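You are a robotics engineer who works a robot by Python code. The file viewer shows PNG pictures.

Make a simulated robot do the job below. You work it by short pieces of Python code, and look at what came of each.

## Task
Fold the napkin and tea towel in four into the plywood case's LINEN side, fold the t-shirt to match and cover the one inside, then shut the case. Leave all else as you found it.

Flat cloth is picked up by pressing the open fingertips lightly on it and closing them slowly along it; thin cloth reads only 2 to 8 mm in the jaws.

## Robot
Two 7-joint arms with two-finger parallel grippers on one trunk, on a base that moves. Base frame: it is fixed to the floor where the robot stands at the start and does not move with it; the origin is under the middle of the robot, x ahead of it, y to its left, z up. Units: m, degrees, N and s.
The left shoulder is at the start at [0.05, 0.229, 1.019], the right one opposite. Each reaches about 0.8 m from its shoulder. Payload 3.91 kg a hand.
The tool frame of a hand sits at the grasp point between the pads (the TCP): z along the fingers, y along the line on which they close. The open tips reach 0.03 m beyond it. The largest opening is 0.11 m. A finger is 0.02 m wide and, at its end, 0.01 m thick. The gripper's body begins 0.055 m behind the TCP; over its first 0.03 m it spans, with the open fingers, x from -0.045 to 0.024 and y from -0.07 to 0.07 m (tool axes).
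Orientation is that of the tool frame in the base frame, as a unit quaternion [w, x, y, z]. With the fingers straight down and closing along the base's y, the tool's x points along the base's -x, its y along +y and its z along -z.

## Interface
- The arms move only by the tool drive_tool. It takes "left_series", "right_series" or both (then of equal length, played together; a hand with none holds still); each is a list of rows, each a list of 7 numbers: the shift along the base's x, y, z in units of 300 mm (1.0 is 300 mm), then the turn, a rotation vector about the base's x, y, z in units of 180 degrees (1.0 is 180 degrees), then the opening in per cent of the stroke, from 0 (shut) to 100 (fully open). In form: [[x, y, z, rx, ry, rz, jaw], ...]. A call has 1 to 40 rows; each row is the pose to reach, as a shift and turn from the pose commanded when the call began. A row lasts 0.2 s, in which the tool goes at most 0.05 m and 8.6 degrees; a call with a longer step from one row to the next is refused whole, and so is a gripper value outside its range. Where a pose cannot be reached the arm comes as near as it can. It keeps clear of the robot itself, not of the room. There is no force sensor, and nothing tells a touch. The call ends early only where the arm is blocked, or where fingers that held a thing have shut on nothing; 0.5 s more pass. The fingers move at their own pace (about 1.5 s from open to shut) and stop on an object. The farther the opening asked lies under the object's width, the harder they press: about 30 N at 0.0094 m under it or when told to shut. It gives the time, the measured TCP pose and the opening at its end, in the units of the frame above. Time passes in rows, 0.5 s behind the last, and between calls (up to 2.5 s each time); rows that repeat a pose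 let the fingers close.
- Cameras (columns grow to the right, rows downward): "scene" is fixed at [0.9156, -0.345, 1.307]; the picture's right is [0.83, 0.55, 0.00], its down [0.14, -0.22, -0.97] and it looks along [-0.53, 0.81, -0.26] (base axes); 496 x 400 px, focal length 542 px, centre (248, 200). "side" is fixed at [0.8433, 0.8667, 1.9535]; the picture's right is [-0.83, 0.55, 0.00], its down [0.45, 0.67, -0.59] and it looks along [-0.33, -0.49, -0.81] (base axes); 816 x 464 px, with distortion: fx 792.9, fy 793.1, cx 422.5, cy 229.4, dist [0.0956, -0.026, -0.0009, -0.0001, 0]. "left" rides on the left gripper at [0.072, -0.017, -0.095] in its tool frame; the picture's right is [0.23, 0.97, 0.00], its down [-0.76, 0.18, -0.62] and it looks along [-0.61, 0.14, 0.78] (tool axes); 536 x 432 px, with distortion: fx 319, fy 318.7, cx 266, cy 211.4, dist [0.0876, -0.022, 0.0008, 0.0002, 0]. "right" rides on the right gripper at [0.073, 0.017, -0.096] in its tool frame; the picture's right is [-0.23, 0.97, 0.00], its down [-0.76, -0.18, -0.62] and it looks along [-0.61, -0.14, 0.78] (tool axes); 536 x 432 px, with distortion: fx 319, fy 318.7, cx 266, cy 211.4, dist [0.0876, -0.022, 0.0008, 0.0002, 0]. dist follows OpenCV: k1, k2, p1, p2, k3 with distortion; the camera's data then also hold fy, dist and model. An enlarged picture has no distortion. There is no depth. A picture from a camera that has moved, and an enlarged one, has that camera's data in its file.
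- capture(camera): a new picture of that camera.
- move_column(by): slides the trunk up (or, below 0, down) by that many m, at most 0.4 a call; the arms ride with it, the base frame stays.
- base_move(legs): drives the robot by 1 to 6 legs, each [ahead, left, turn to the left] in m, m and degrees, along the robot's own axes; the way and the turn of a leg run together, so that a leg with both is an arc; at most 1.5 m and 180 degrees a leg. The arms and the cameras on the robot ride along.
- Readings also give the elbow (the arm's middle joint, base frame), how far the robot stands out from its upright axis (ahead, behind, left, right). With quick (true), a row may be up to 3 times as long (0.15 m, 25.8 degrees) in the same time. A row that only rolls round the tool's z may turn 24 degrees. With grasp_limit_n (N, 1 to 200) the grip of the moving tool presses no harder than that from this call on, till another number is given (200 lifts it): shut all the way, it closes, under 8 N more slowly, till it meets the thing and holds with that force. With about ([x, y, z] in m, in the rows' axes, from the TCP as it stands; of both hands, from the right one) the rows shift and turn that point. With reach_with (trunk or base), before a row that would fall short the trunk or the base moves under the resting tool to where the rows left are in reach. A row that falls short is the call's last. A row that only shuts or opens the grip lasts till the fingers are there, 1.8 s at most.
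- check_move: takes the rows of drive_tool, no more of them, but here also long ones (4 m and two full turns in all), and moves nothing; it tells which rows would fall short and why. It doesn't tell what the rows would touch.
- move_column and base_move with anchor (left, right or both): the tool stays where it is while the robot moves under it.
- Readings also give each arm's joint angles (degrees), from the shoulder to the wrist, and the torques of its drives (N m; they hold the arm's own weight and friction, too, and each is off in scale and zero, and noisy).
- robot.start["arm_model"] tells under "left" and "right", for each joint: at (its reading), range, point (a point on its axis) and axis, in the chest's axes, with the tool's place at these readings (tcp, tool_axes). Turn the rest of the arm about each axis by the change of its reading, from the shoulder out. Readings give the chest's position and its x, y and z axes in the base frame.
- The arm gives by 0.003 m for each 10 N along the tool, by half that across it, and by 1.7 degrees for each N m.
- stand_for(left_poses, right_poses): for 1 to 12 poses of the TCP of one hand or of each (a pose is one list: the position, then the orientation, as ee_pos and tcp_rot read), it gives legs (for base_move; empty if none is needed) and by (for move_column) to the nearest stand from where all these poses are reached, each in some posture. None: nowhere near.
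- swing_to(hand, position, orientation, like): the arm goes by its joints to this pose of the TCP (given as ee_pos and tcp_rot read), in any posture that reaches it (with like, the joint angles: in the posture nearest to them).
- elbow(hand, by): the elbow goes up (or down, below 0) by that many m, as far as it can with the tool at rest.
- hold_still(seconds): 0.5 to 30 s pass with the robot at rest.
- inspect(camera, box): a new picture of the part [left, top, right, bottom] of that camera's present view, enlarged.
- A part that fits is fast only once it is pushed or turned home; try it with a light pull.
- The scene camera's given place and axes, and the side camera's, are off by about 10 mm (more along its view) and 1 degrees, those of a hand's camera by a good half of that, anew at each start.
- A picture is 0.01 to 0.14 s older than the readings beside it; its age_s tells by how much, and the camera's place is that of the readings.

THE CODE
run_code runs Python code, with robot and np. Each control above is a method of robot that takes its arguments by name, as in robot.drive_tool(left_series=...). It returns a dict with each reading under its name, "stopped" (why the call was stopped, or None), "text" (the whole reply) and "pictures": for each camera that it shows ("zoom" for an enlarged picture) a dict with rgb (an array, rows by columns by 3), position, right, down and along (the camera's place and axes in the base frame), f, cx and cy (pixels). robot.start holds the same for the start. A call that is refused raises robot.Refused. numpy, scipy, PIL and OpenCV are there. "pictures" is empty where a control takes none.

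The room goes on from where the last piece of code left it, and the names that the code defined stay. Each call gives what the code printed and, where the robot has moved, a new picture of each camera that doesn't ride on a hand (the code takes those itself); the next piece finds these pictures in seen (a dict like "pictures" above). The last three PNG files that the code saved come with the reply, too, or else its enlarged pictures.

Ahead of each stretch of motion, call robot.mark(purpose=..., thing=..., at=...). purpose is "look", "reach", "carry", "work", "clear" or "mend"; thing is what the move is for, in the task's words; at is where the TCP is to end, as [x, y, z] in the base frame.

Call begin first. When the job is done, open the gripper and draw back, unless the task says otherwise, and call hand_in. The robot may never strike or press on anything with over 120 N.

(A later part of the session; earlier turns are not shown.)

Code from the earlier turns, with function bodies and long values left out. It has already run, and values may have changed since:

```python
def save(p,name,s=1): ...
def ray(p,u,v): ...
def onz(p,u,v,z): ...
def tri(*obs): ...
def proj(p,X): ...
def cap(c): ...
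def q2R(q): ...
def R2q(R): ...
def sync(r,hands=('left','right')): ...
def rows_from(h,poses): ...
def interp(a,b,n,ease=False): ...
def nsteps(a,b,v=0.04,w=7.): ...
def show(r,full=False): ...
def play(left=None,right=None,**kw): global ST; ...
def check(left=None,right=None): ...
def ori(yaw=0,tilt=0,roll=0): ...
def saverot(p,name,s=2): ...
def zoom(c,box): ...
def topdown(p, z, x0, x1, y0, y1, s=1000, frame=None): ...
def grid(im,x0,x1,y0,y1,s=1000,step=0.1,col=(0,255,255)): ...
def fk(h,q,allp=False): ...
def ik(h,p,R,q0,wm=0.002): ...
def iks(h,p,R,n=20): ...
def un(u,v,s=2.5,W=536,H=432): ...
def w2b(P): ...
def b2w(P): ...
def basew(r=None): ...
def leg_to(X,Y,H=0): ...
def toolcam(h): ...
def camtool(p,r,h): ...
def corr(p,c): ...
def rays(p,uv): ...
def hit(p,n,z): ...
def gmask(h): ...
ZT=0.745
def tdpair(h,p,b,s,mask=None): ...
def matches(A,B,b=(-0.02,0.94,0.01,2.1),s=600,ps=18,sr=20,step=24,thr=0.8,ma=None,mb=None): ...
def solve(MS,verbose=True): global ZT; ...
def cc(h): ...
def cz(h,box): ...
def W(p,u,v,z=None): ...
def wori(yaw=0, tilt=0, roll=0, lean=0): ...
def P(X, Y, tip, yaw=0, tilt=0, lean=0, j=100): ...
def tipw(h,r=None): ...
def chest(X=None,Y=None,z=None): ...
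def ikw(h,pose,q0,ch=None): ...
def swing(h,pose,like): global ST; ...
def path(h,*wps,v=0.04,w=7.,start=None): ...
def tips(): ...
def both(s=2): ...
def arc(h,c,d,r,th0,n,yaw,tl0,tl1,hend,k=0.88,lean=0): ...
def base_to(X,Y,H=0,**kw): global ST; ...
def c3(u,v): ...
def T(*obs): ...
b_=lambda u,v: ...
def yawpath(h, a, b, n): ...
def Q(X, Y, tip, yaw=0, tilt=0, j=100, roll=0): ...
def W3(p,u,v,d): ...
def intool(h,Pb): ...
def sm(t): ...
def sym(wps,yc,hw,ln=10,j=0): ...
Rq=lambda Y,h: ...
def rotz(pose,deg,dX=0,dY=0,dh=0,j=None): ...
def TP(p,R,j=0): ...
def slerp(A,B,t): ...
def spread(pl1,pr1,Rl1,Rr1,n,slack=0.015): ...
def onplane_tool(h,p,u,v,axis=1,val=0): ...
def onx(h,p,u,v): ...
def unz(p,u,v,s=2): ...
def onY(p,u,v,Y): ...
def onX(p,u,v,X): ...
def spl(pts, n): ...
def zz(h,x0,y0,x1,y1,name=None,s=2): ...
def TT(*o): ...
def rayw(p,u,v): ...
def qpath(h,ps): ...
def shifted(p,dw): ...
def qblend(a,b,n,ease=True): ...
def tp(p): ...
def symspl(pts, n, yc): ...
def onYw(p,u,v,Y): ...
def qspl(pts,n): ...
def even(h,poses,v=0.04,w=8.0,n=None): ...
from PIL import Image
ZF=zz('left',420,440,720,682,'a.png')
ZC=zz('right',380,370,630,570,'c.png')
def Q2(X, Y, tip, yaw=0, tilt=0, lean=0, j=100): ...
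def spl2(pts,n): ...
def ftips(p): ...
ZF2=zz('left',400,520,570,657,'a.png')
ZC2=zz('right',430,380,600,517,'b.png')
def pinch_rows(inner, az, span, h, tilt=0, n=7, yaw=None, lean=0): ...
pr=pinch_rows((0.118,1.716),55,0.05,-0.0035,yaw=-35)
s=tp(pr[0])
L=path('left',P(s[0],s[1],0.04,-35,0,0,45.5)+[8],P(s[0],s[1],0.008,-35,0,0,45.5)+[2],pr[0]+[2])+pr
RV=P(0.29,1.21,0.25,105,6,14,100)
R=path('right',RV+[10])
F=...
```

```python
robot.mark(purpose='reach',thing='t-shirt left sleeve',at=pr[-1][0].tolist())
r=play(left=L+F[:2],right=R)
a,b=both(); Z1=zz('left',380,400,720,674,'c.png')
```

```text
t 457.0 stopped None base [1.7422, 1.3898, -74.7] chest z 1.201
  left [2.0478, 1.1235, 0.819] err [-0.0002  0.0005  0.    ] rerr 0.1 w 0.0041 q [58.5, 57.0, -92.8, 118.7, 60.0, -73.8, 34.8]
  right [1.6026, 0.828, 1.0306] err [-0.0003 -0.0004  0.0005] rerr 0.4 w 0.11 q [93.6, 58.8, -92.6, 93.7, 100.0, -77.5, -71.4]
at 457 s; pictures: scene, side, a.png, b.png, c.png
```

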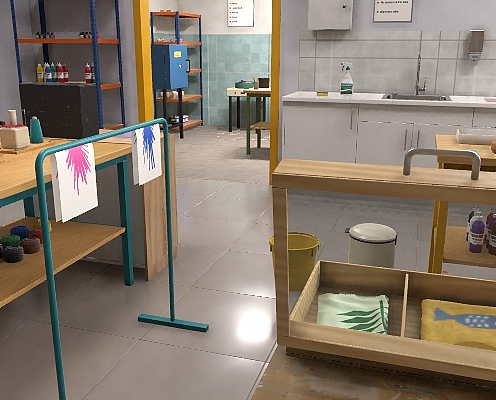

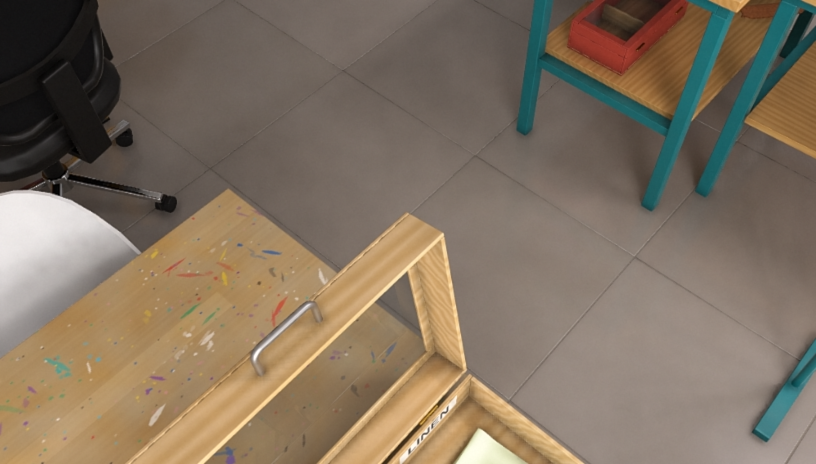

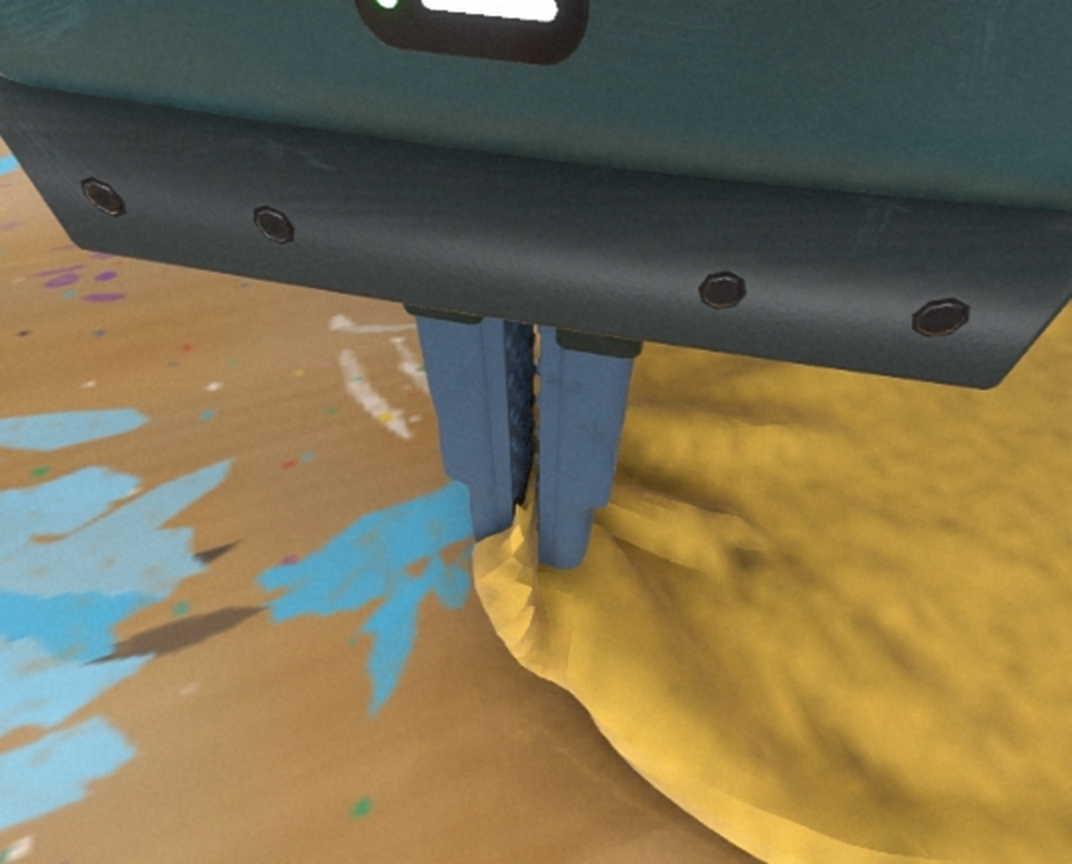

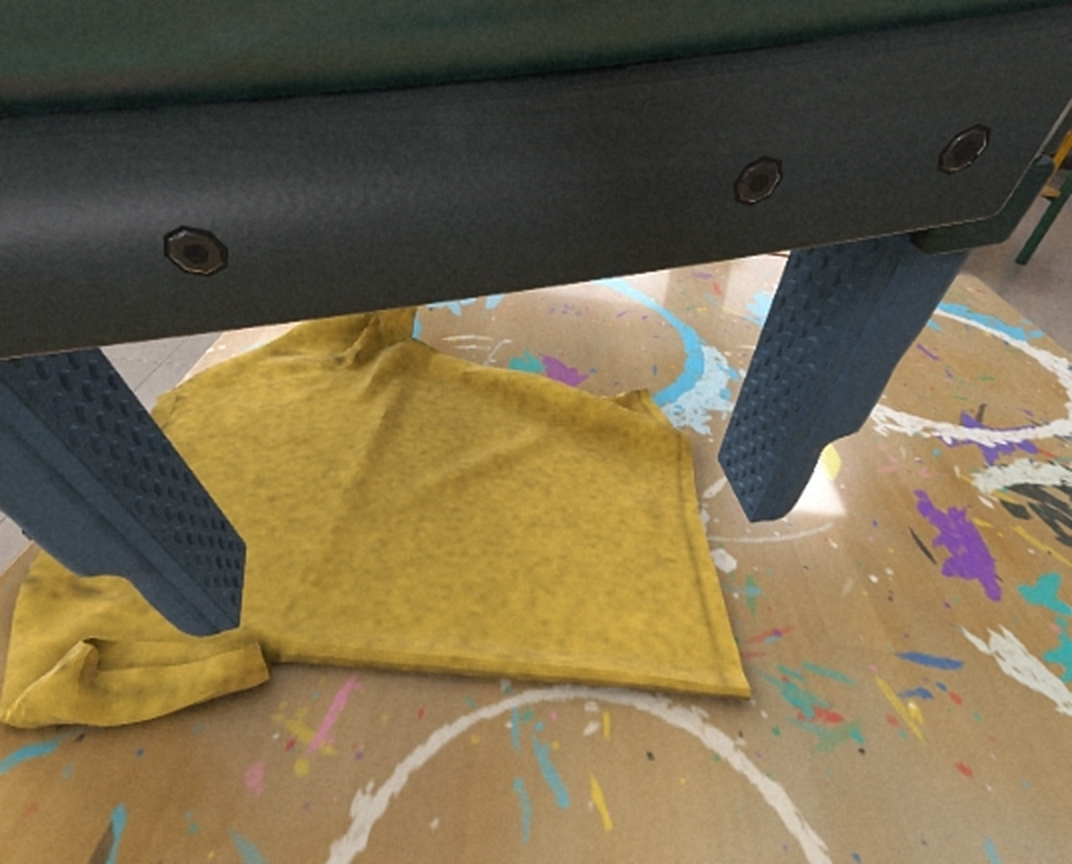

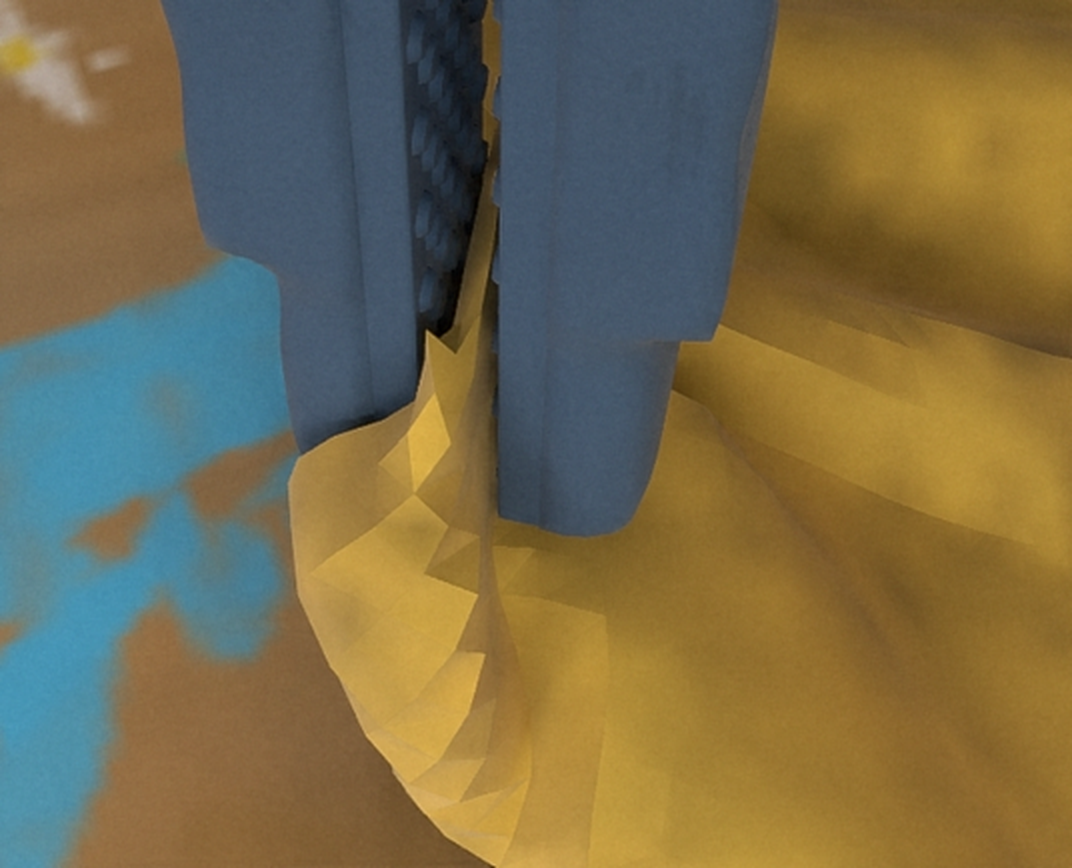

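```python
robot.mark(purpose='work',thing='t-shirt left side',at=F[-1][0].tolist())
print([np.round(tp(p),3).tolist() for p in F])
RV=P(0.31,1.22,0.24,105,6,24,100)
r=play(left=F[2:11],right=path('right',RV+[6]))
a,b=both(); Z1=zz('right',200,300,720,720,'c.png')
```

```text
[[0.119, 1.715, 0.021], [0.119, 1.71, 0.038], [0.119, 1.698, 0.052], [0.119, 1.683, 0.063], [0.119, 1.668, 0.071], [0.119, 1.654, 0.076], [0.119, 1.639, 0.081], [0.119, 1.624, 0.084], [0.119, 1.609, 0.085], [0.119, 1.593, 0.082], [0.119, 1.577, 0.076], [0.119, 1.561, 0.068], [0.119, 1.546, 0.06], [0.119, 1.532, 0.05], [0.119, 1.519, 0.038], [0.119, 1.506, 0.024]]
t 459.4 stopped None base [1.7423, 1.3898, -74.7] chest z 1.2015
  left [1.9102, 1.0842, 0.8558] err [-0.0001 -0.0002  0.0004] rerr 0.4 w 0.0041 q [65.9, 19.2, -95.7, 105.0, 66.9, -103.5, 96.9]
  right [1.613, 0.8099, 1.0191] err [-0.0001 -0.0004  0.0007] rerr 0.3 w 0.11 q [88.4, 57.6, -89.5, 86.0, 108.0, -72.9, -80.8]
at 460 s; pictures: scene, side, a.png, b.png, c.png
```

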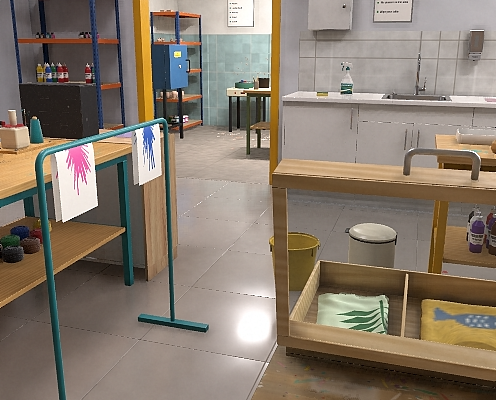

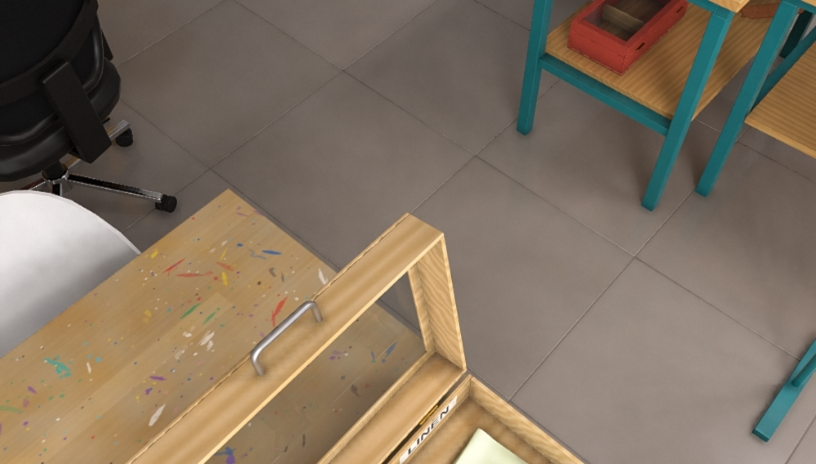

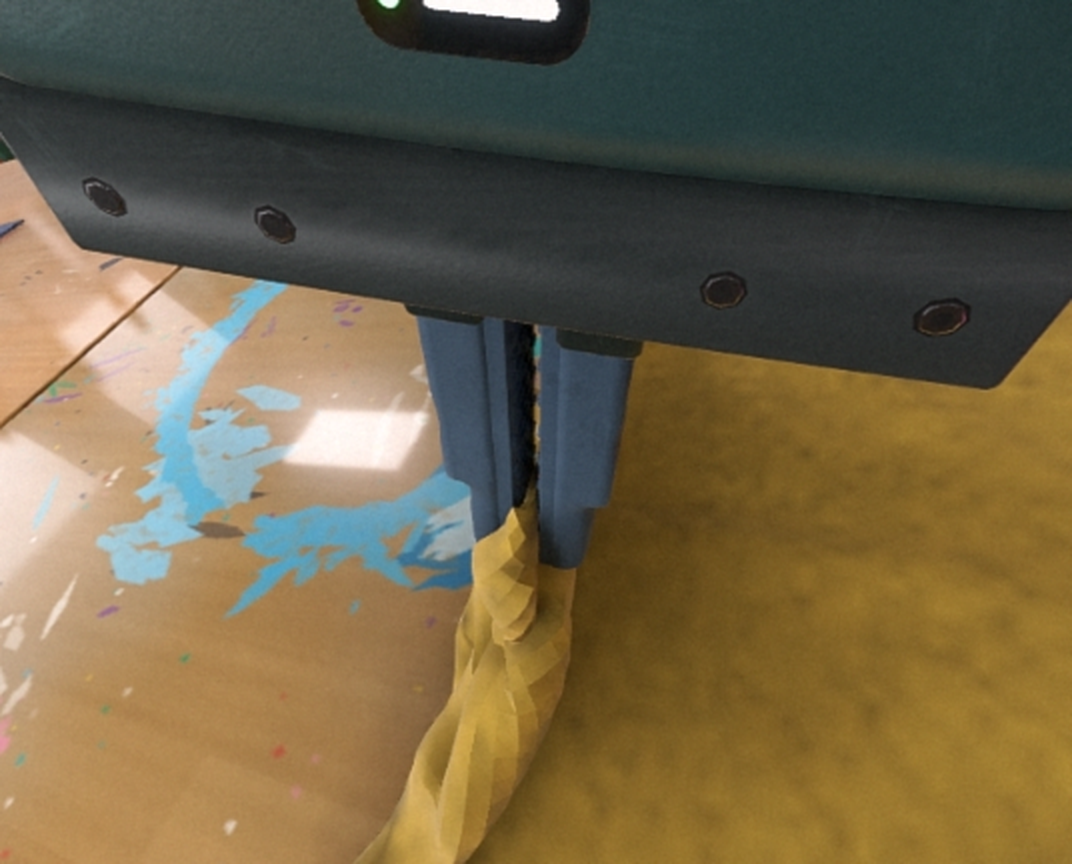

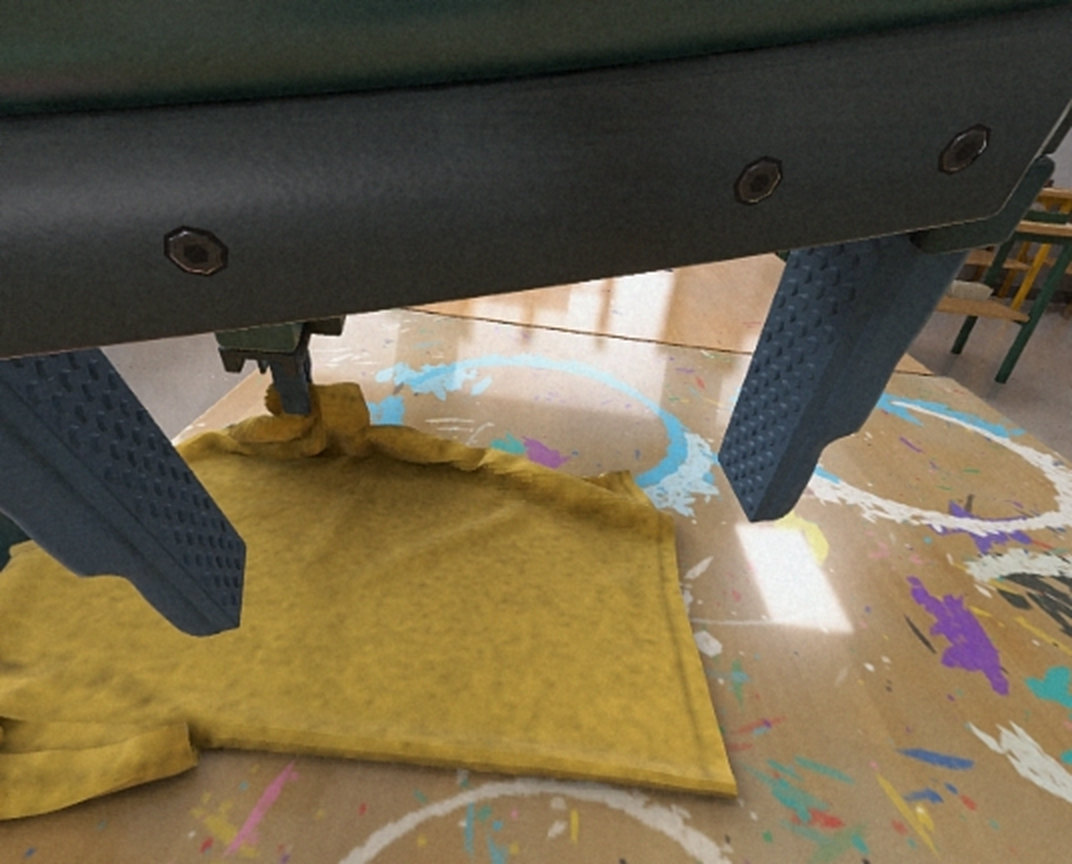

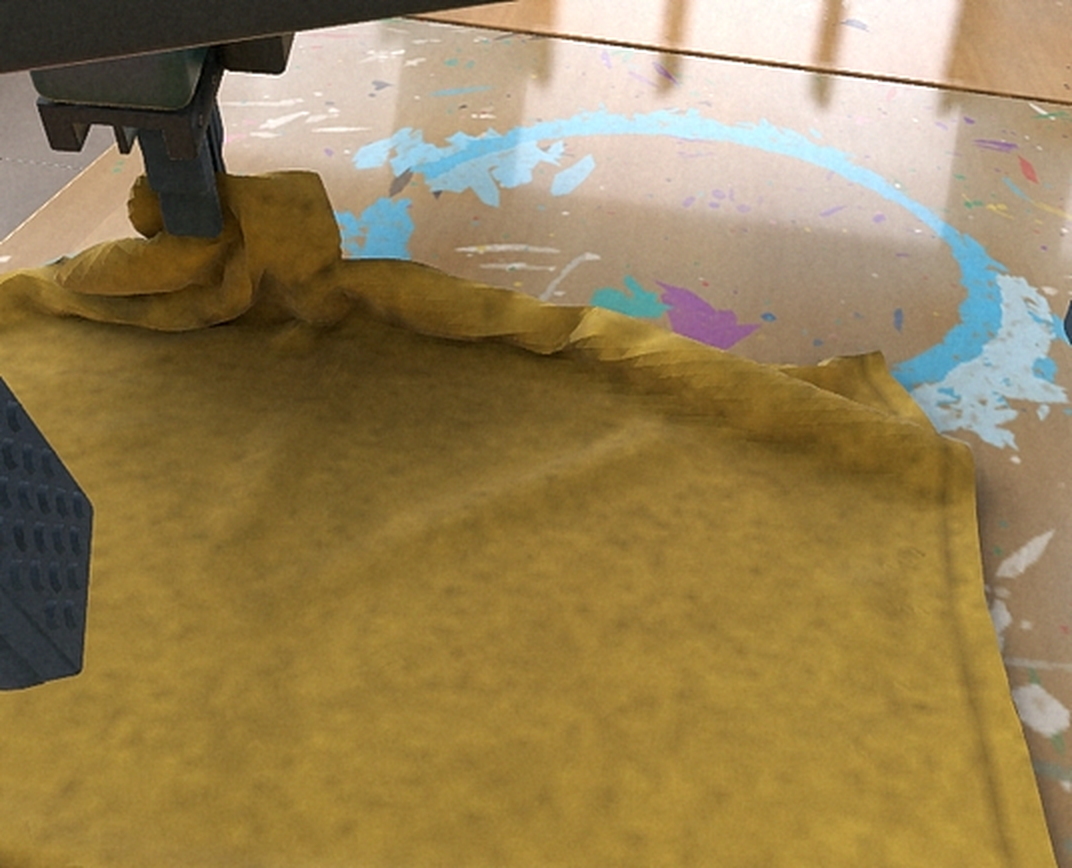

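```python
Z1=zz('right',170,350,400,535,'a.png'); Z2=zz('left',330,540,730,863,'b.png')
Image.fromarray(topdown(b,ZT+0.005,-0.1,0.52,1.12,1.86,1400,frame=w2b)).save('c.png')
```

```text
at 460 s; pictures: a.png, b.png, c.png
```

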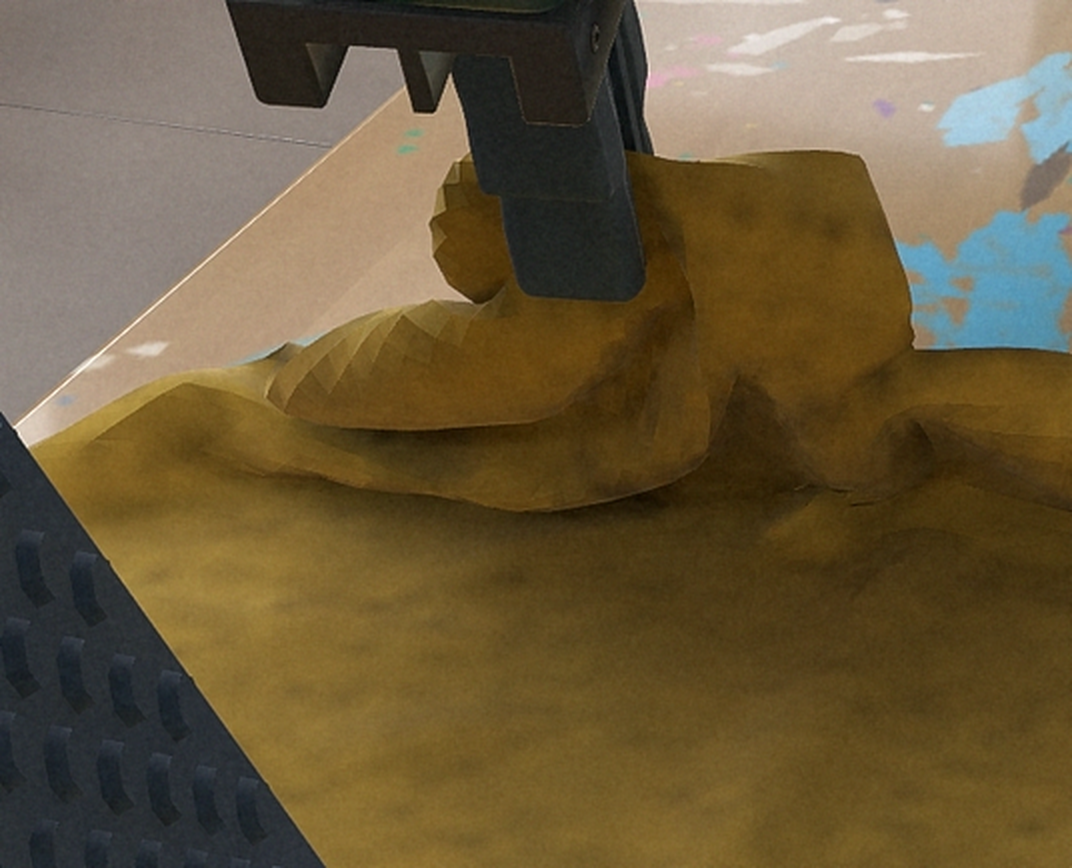

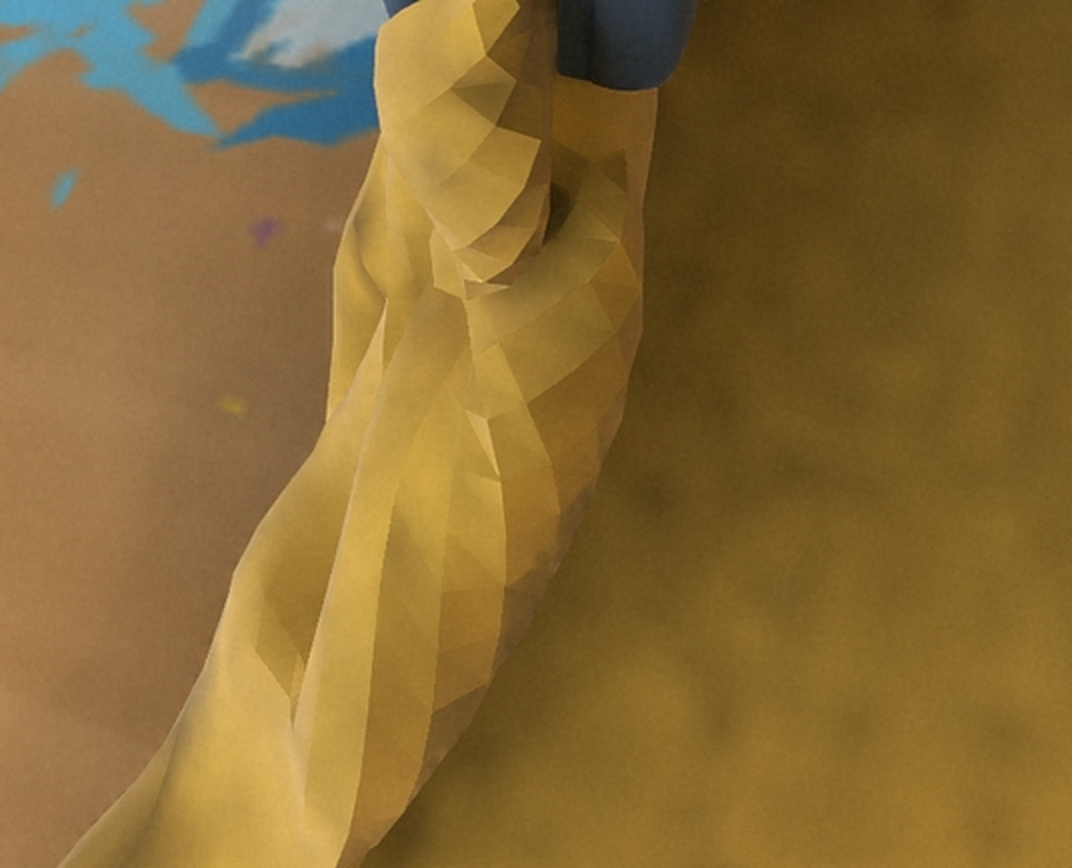

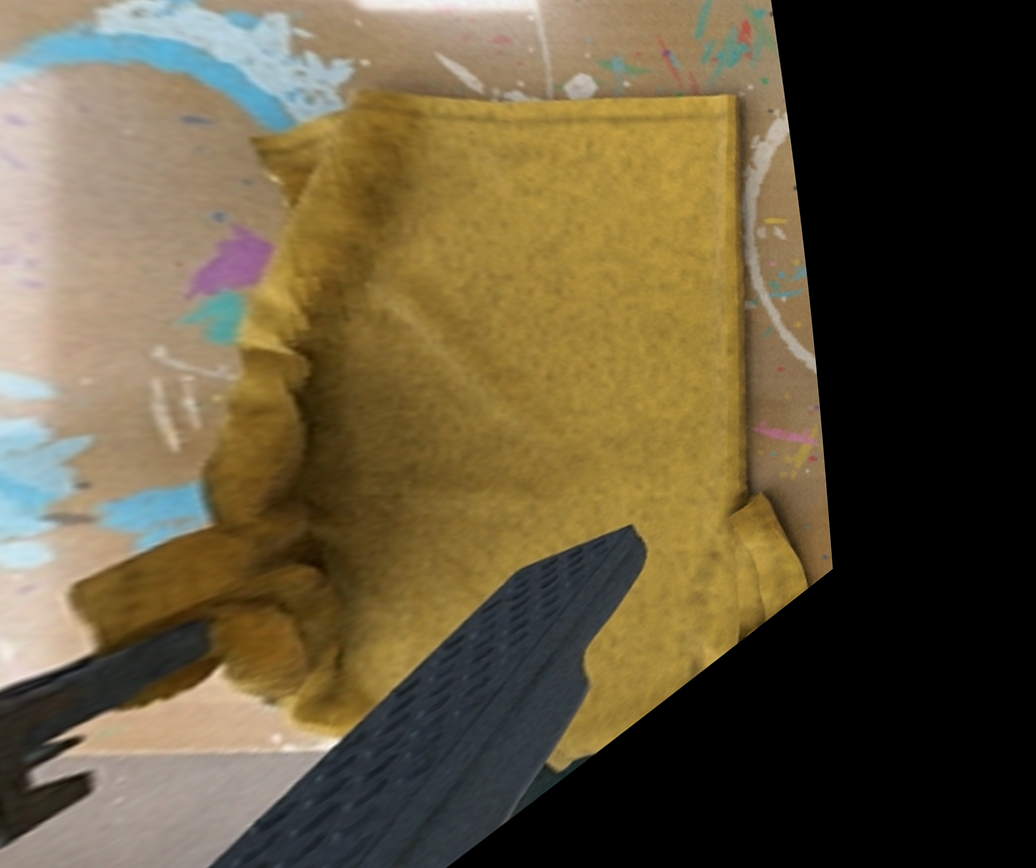

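```python
r=play(left=path('left',Q2(0.119,1.588,0.108,6,0,12,0)+[4]))
a,b=both(); Z1=zz('right',170,320,430,530,'c.png')
```

```text
t 460.8 stopped None base [1.7422, 1.3898, -74.7] chest z 1.2015
  left [1.9247, 1.0895, 0.889] err [-0.0001  0.0002  0.0005] rerr 0.4 w 0.0041 q [70.9, 27.4, -94.8, 115.1, 69.7, -97.4, 95.1]
  right [1.6131, 0.81, 1.0191] err [ 0.     -0.0003  0.0007] rerr 0.3 w 0.11 q [88.4, 57.5, -89.5, 86.0, 108.0, -72.9, -80.8]
at 461 s; pictures: scene, side, a.png, b.png, c.png
```

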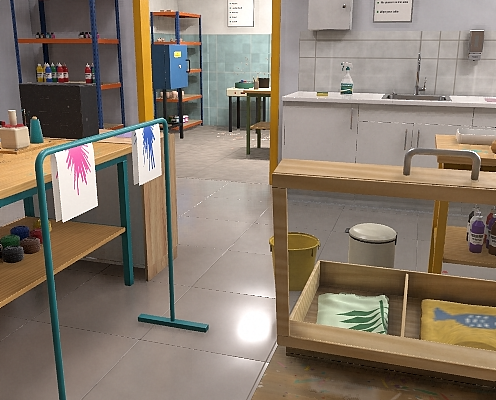

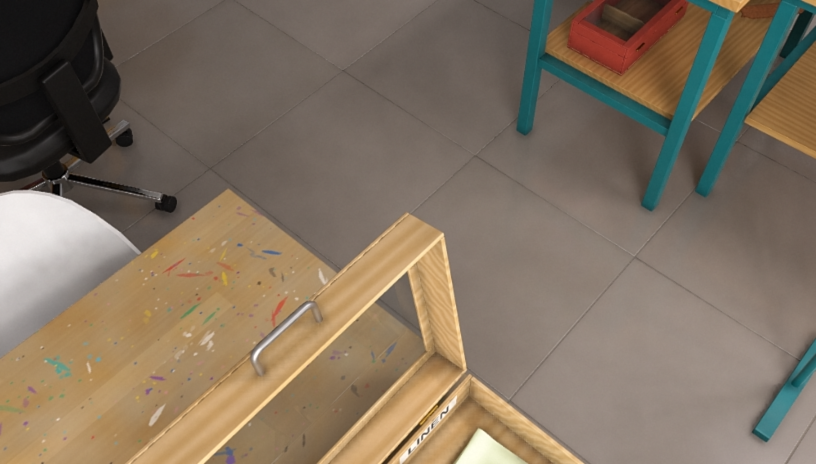

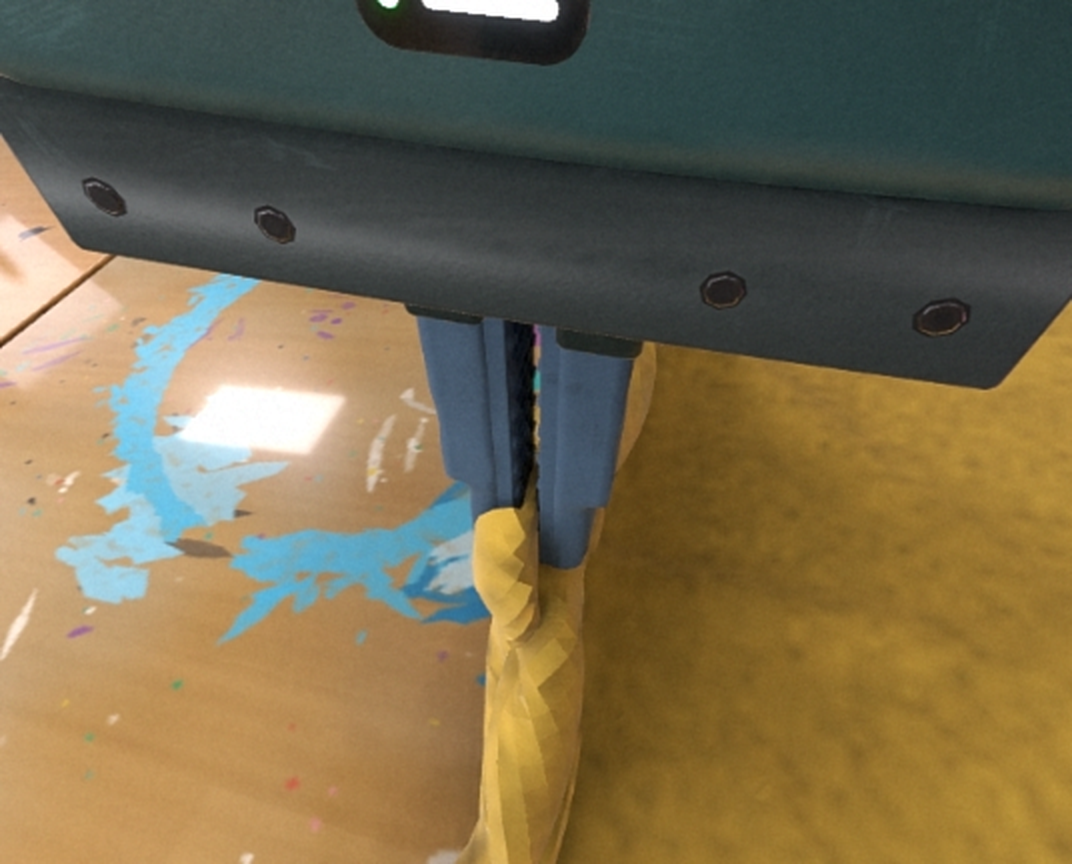

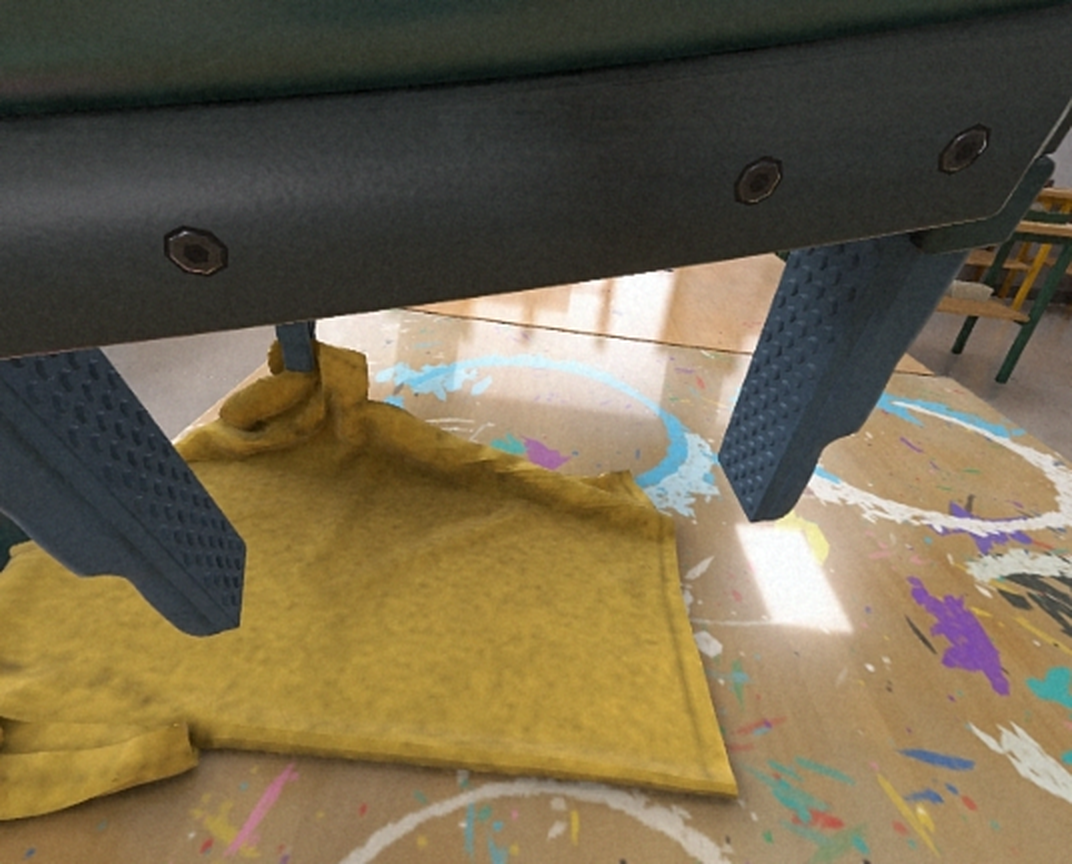

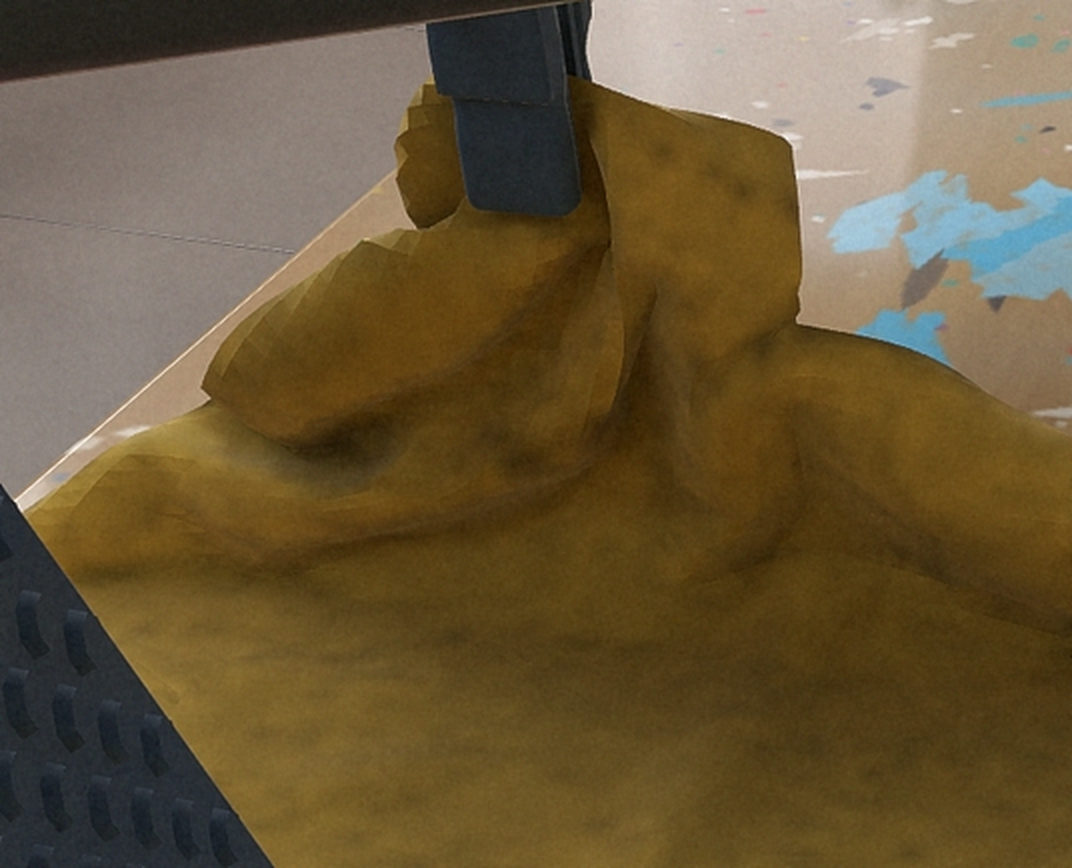

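```python
F=spl2([(0.119,1.588,0.108,6,0,12,0),(0.119,1.55,0.094,12,0,22,0),(0.119,1.52,0.068,18,0,33,0),(0.119,1.502,0.03,22,0,42,0)],8)
r=check(F)
if 'every row' in r['text']:
    r=play(left=F)
    a,b=both(); Z1=zz('right',100,300,520,640,'c.png')
```

```text
every row is in reach
t 463.2 stopped None base [1.7422, 1.3898, -74.7] chest z 1.2015
  left [1.8314, 1.0571, 0.8032] err [-0.0003  0.0003 -0.0003] rerr 0.4 w 0.0039 q [68.7, -13.9, -115.6, 58.8, 89.0, -103.7, 100.2]
  right [1.6129, 0.8099, 1.019] err [-0.0002 -0.0004  0.0006] rerr 0.3 w 0.11 q [88.4, 57.5, -89.5, 86.0, 108.0, -72.9, -80.8]
at 463 s; pictures: scene, side, a.png, b.png, c.png
```

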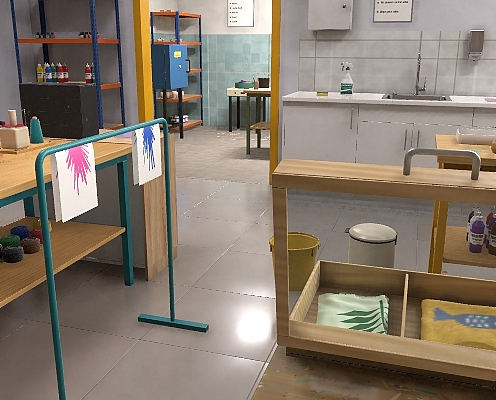

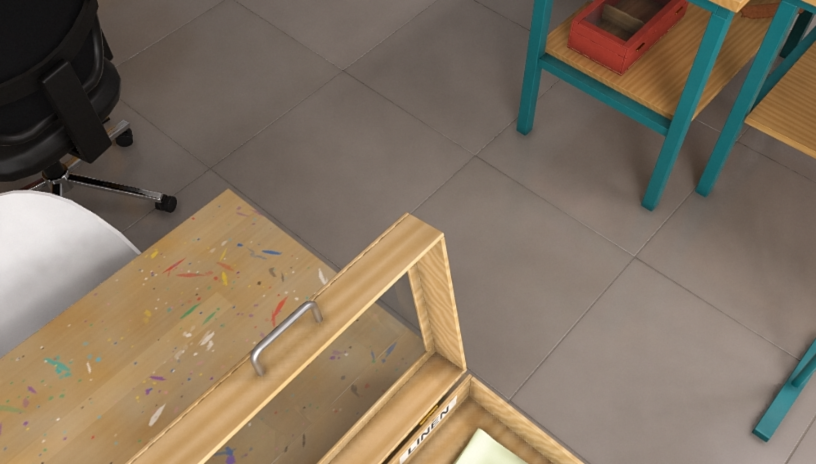

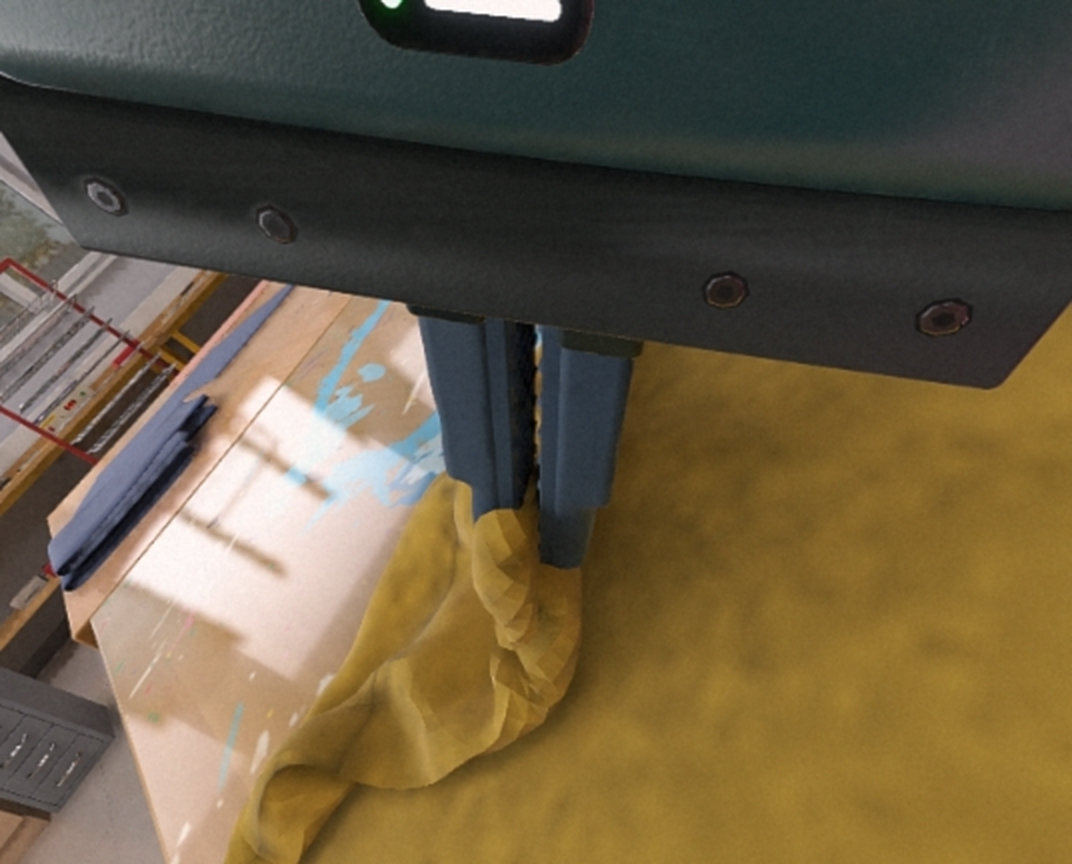

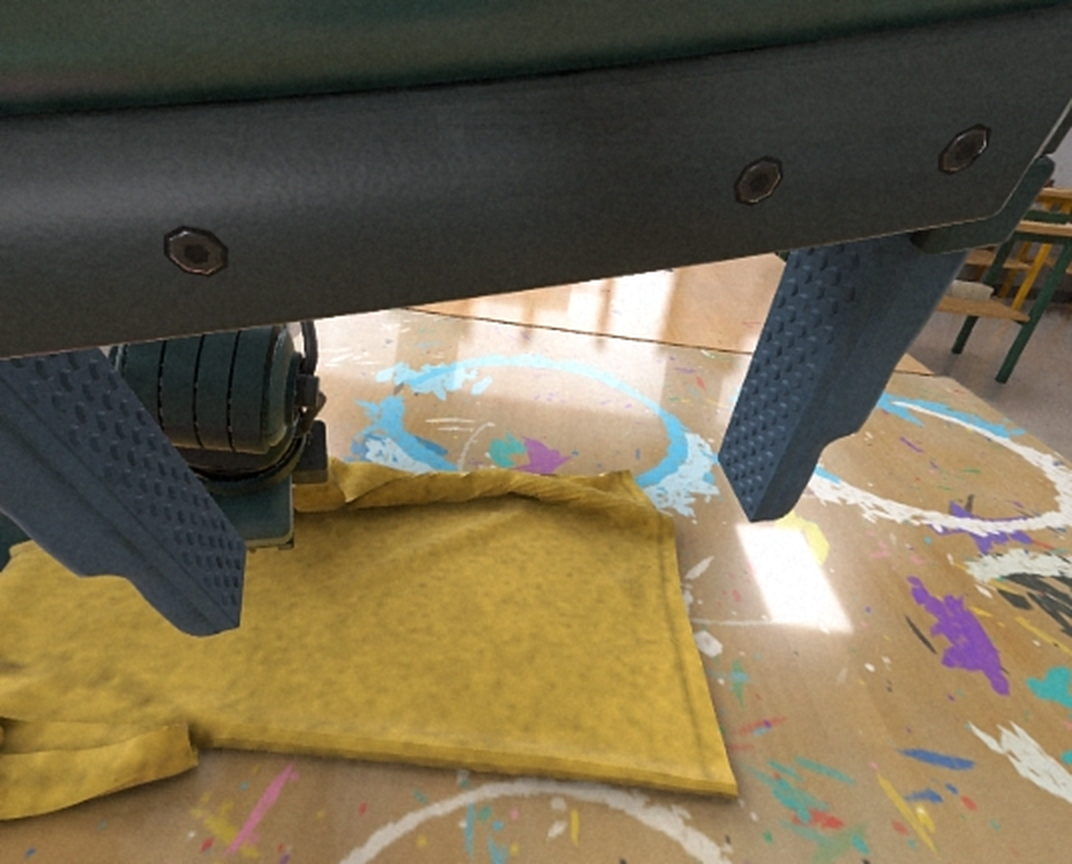

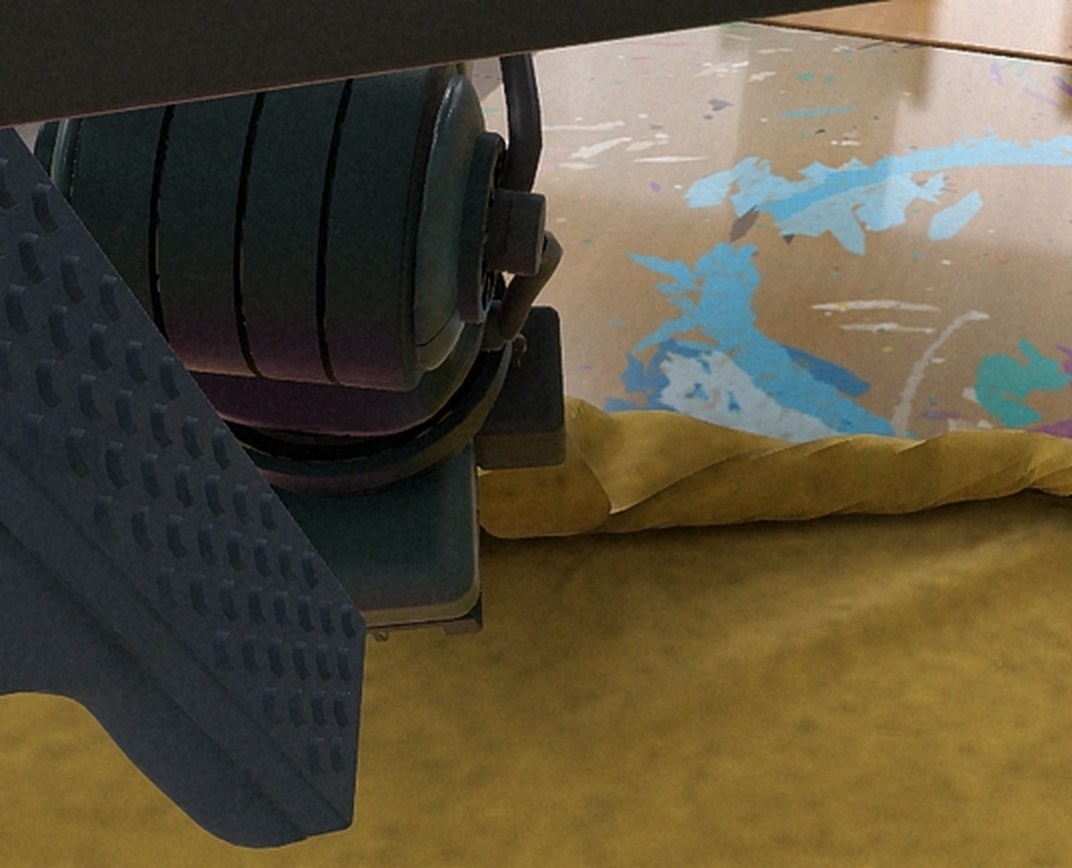

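```python
for u,v in [(445,477),(400,545),(365,620),(330,690),(270,760),(240,820),(225,860)]:
    print((u,v),[np.round(W(a,*un(u,v,2),ZT+z),3)[:2] for z in (0.006,0.015,0.025)])
for u,v in [(590,408),(690,415),(790,438),(900,437),(1000,432)]:
    print((u,v),[np.round(W(Z1,*unz(Z1,u,v),ZT+z),3)[:2] for z in (0.01,0.02,0.03)])
Z2=zz('right',280,380,700,600,'b.png'); Z3=zz('left',200,440,700,863,'a.png')
```

```text
(445, 477) [array([0.14, 1.61]), array([0.136, 1.591]), array([0.131, 1.57 ])]
(400, 545) [array([0.108, 1.612]), array([0.106, 1.593]), array([0.104, 1.571])]
(365, 620) [array([0.078, 1.603]), array([0.078, 1.584]), array([0.079, 1.564])]
(330, 690) [array([0.054, 1.597]), array([0.056, 1.579]), array([0.059, 1.559])]
(270, 760) [array([0.026, 1.607]), array([0.03 , 1.588]), array([0.036, 1.568])]
(240, 820) [array([0.009, 1.602]), array([0.015, 1.584]), array([0.022, 1.563])]
(225, 860) [array([0.   , 1.596]), array([0.007, 1.578]), array([0.014, 1.558])]
(590, 408) [array([0.139, 1.62 ]), array([0.144, 1.604]), array([0.15 , 1.587])]
(690, 415) [array([0.174, 1.624]), array([0.179, 1.608]), array([0.183, 1.591])]
(790, 438) [array([0.213, 1.617]), array([0.217, 1.601]), array([0.22 , 1.584])]
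(900, 437) [array([0.252, 1.628]), array([0.254, 1.611]), array([0.256, 1.594])]
(1000, 432) [array([0.289, 1.641]), array([0.29 , 1.624]), array([0.29 , 1.607])]
at 463 s; pictures: b.png, a.png
```

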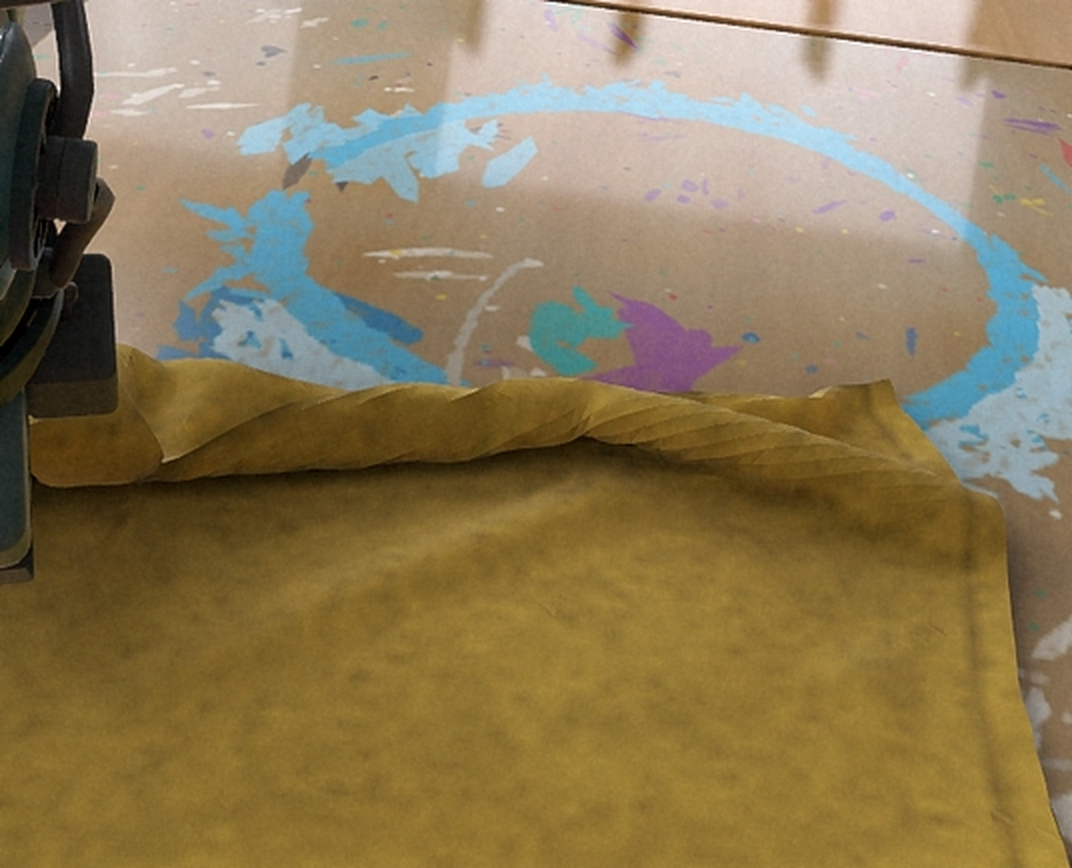

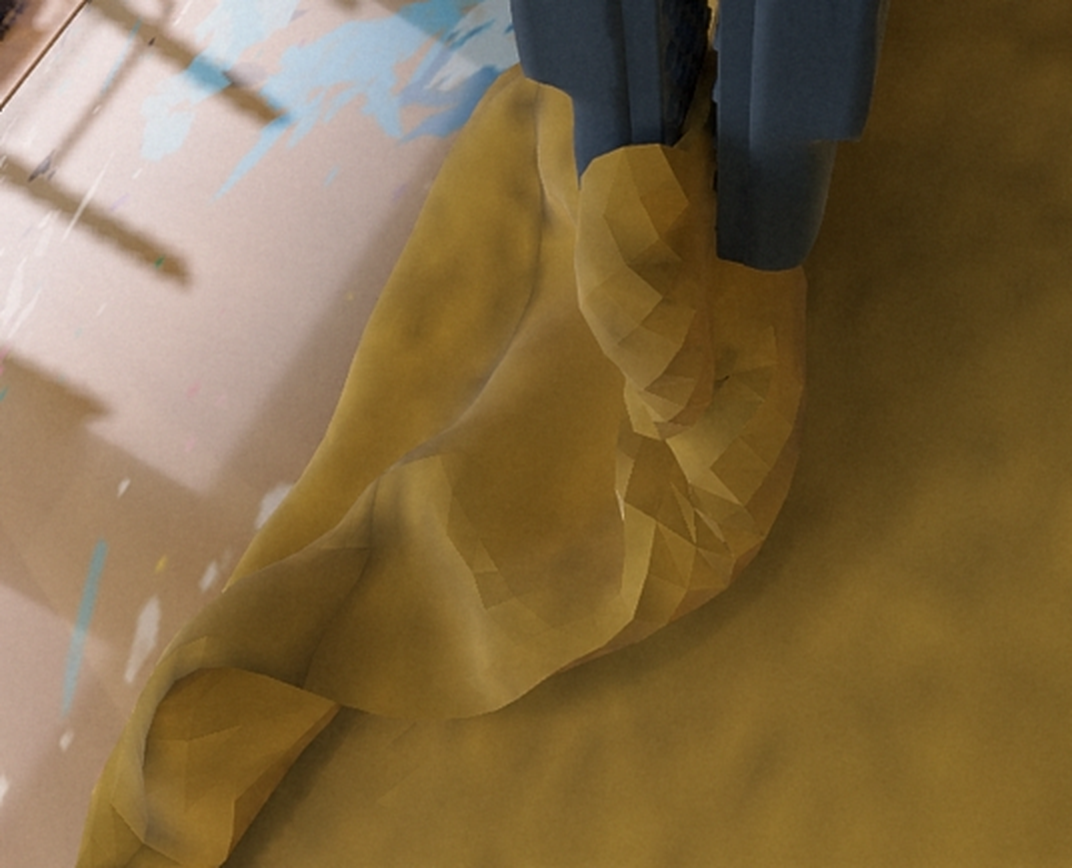

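```python
robot.mark(purpose='clear',thing='t-shirt left sleeve',at=P(0.25,1.62,0.16,0,10,0)[0].tolist())
L=[Q2(0.119,1.502,0.028,22,0,42,20)]*2+spl2([(0.119,1.502,0.028,22,0,42,20),(0.122,1.482,0.017,22,0,30,22),(0.128,1.455,0.013,22,0,20,22),(0.135,1.44,0.035,20,0,14,25),(0.16,1.49,0.12,5,3,5,35),(0.22,1.62,0.17,-15,8,-5,45)],16)
L=L[:2]+L[2:]
r=check(L)
if 'every row' in r['text']:
    r=play(left=L)
    a,b=both(); Image.fromarray(topdown(a,ZT+0.01,-0.1,0.52,1.12,1.86,1400,frame=w2b)).save('c.png')
```

```text
every row is in reach
t 467.3 stopped None base [1.7422, 1.3898, -74.7] chest z 1.2019
  left [1.9911, 1.007, 0.9507] err [ 0.0005  0.0004 -0.0001] rerr 0.3 w 0.0485 q [89.4, 43.8, -101.4, 112.1, 81.4, -70.3, 54.3]
  right [1.6128, 0.8099, 1.0188] err [-0.0003 -0.0004  0.0004] rerr 0.3 w 0.11 q [89.5, 57.6, -91.2, 86.0, 108.7, -72.3, -81.0]
at 467 s; pictures: scene, side, a.png, b.png, c.png
```

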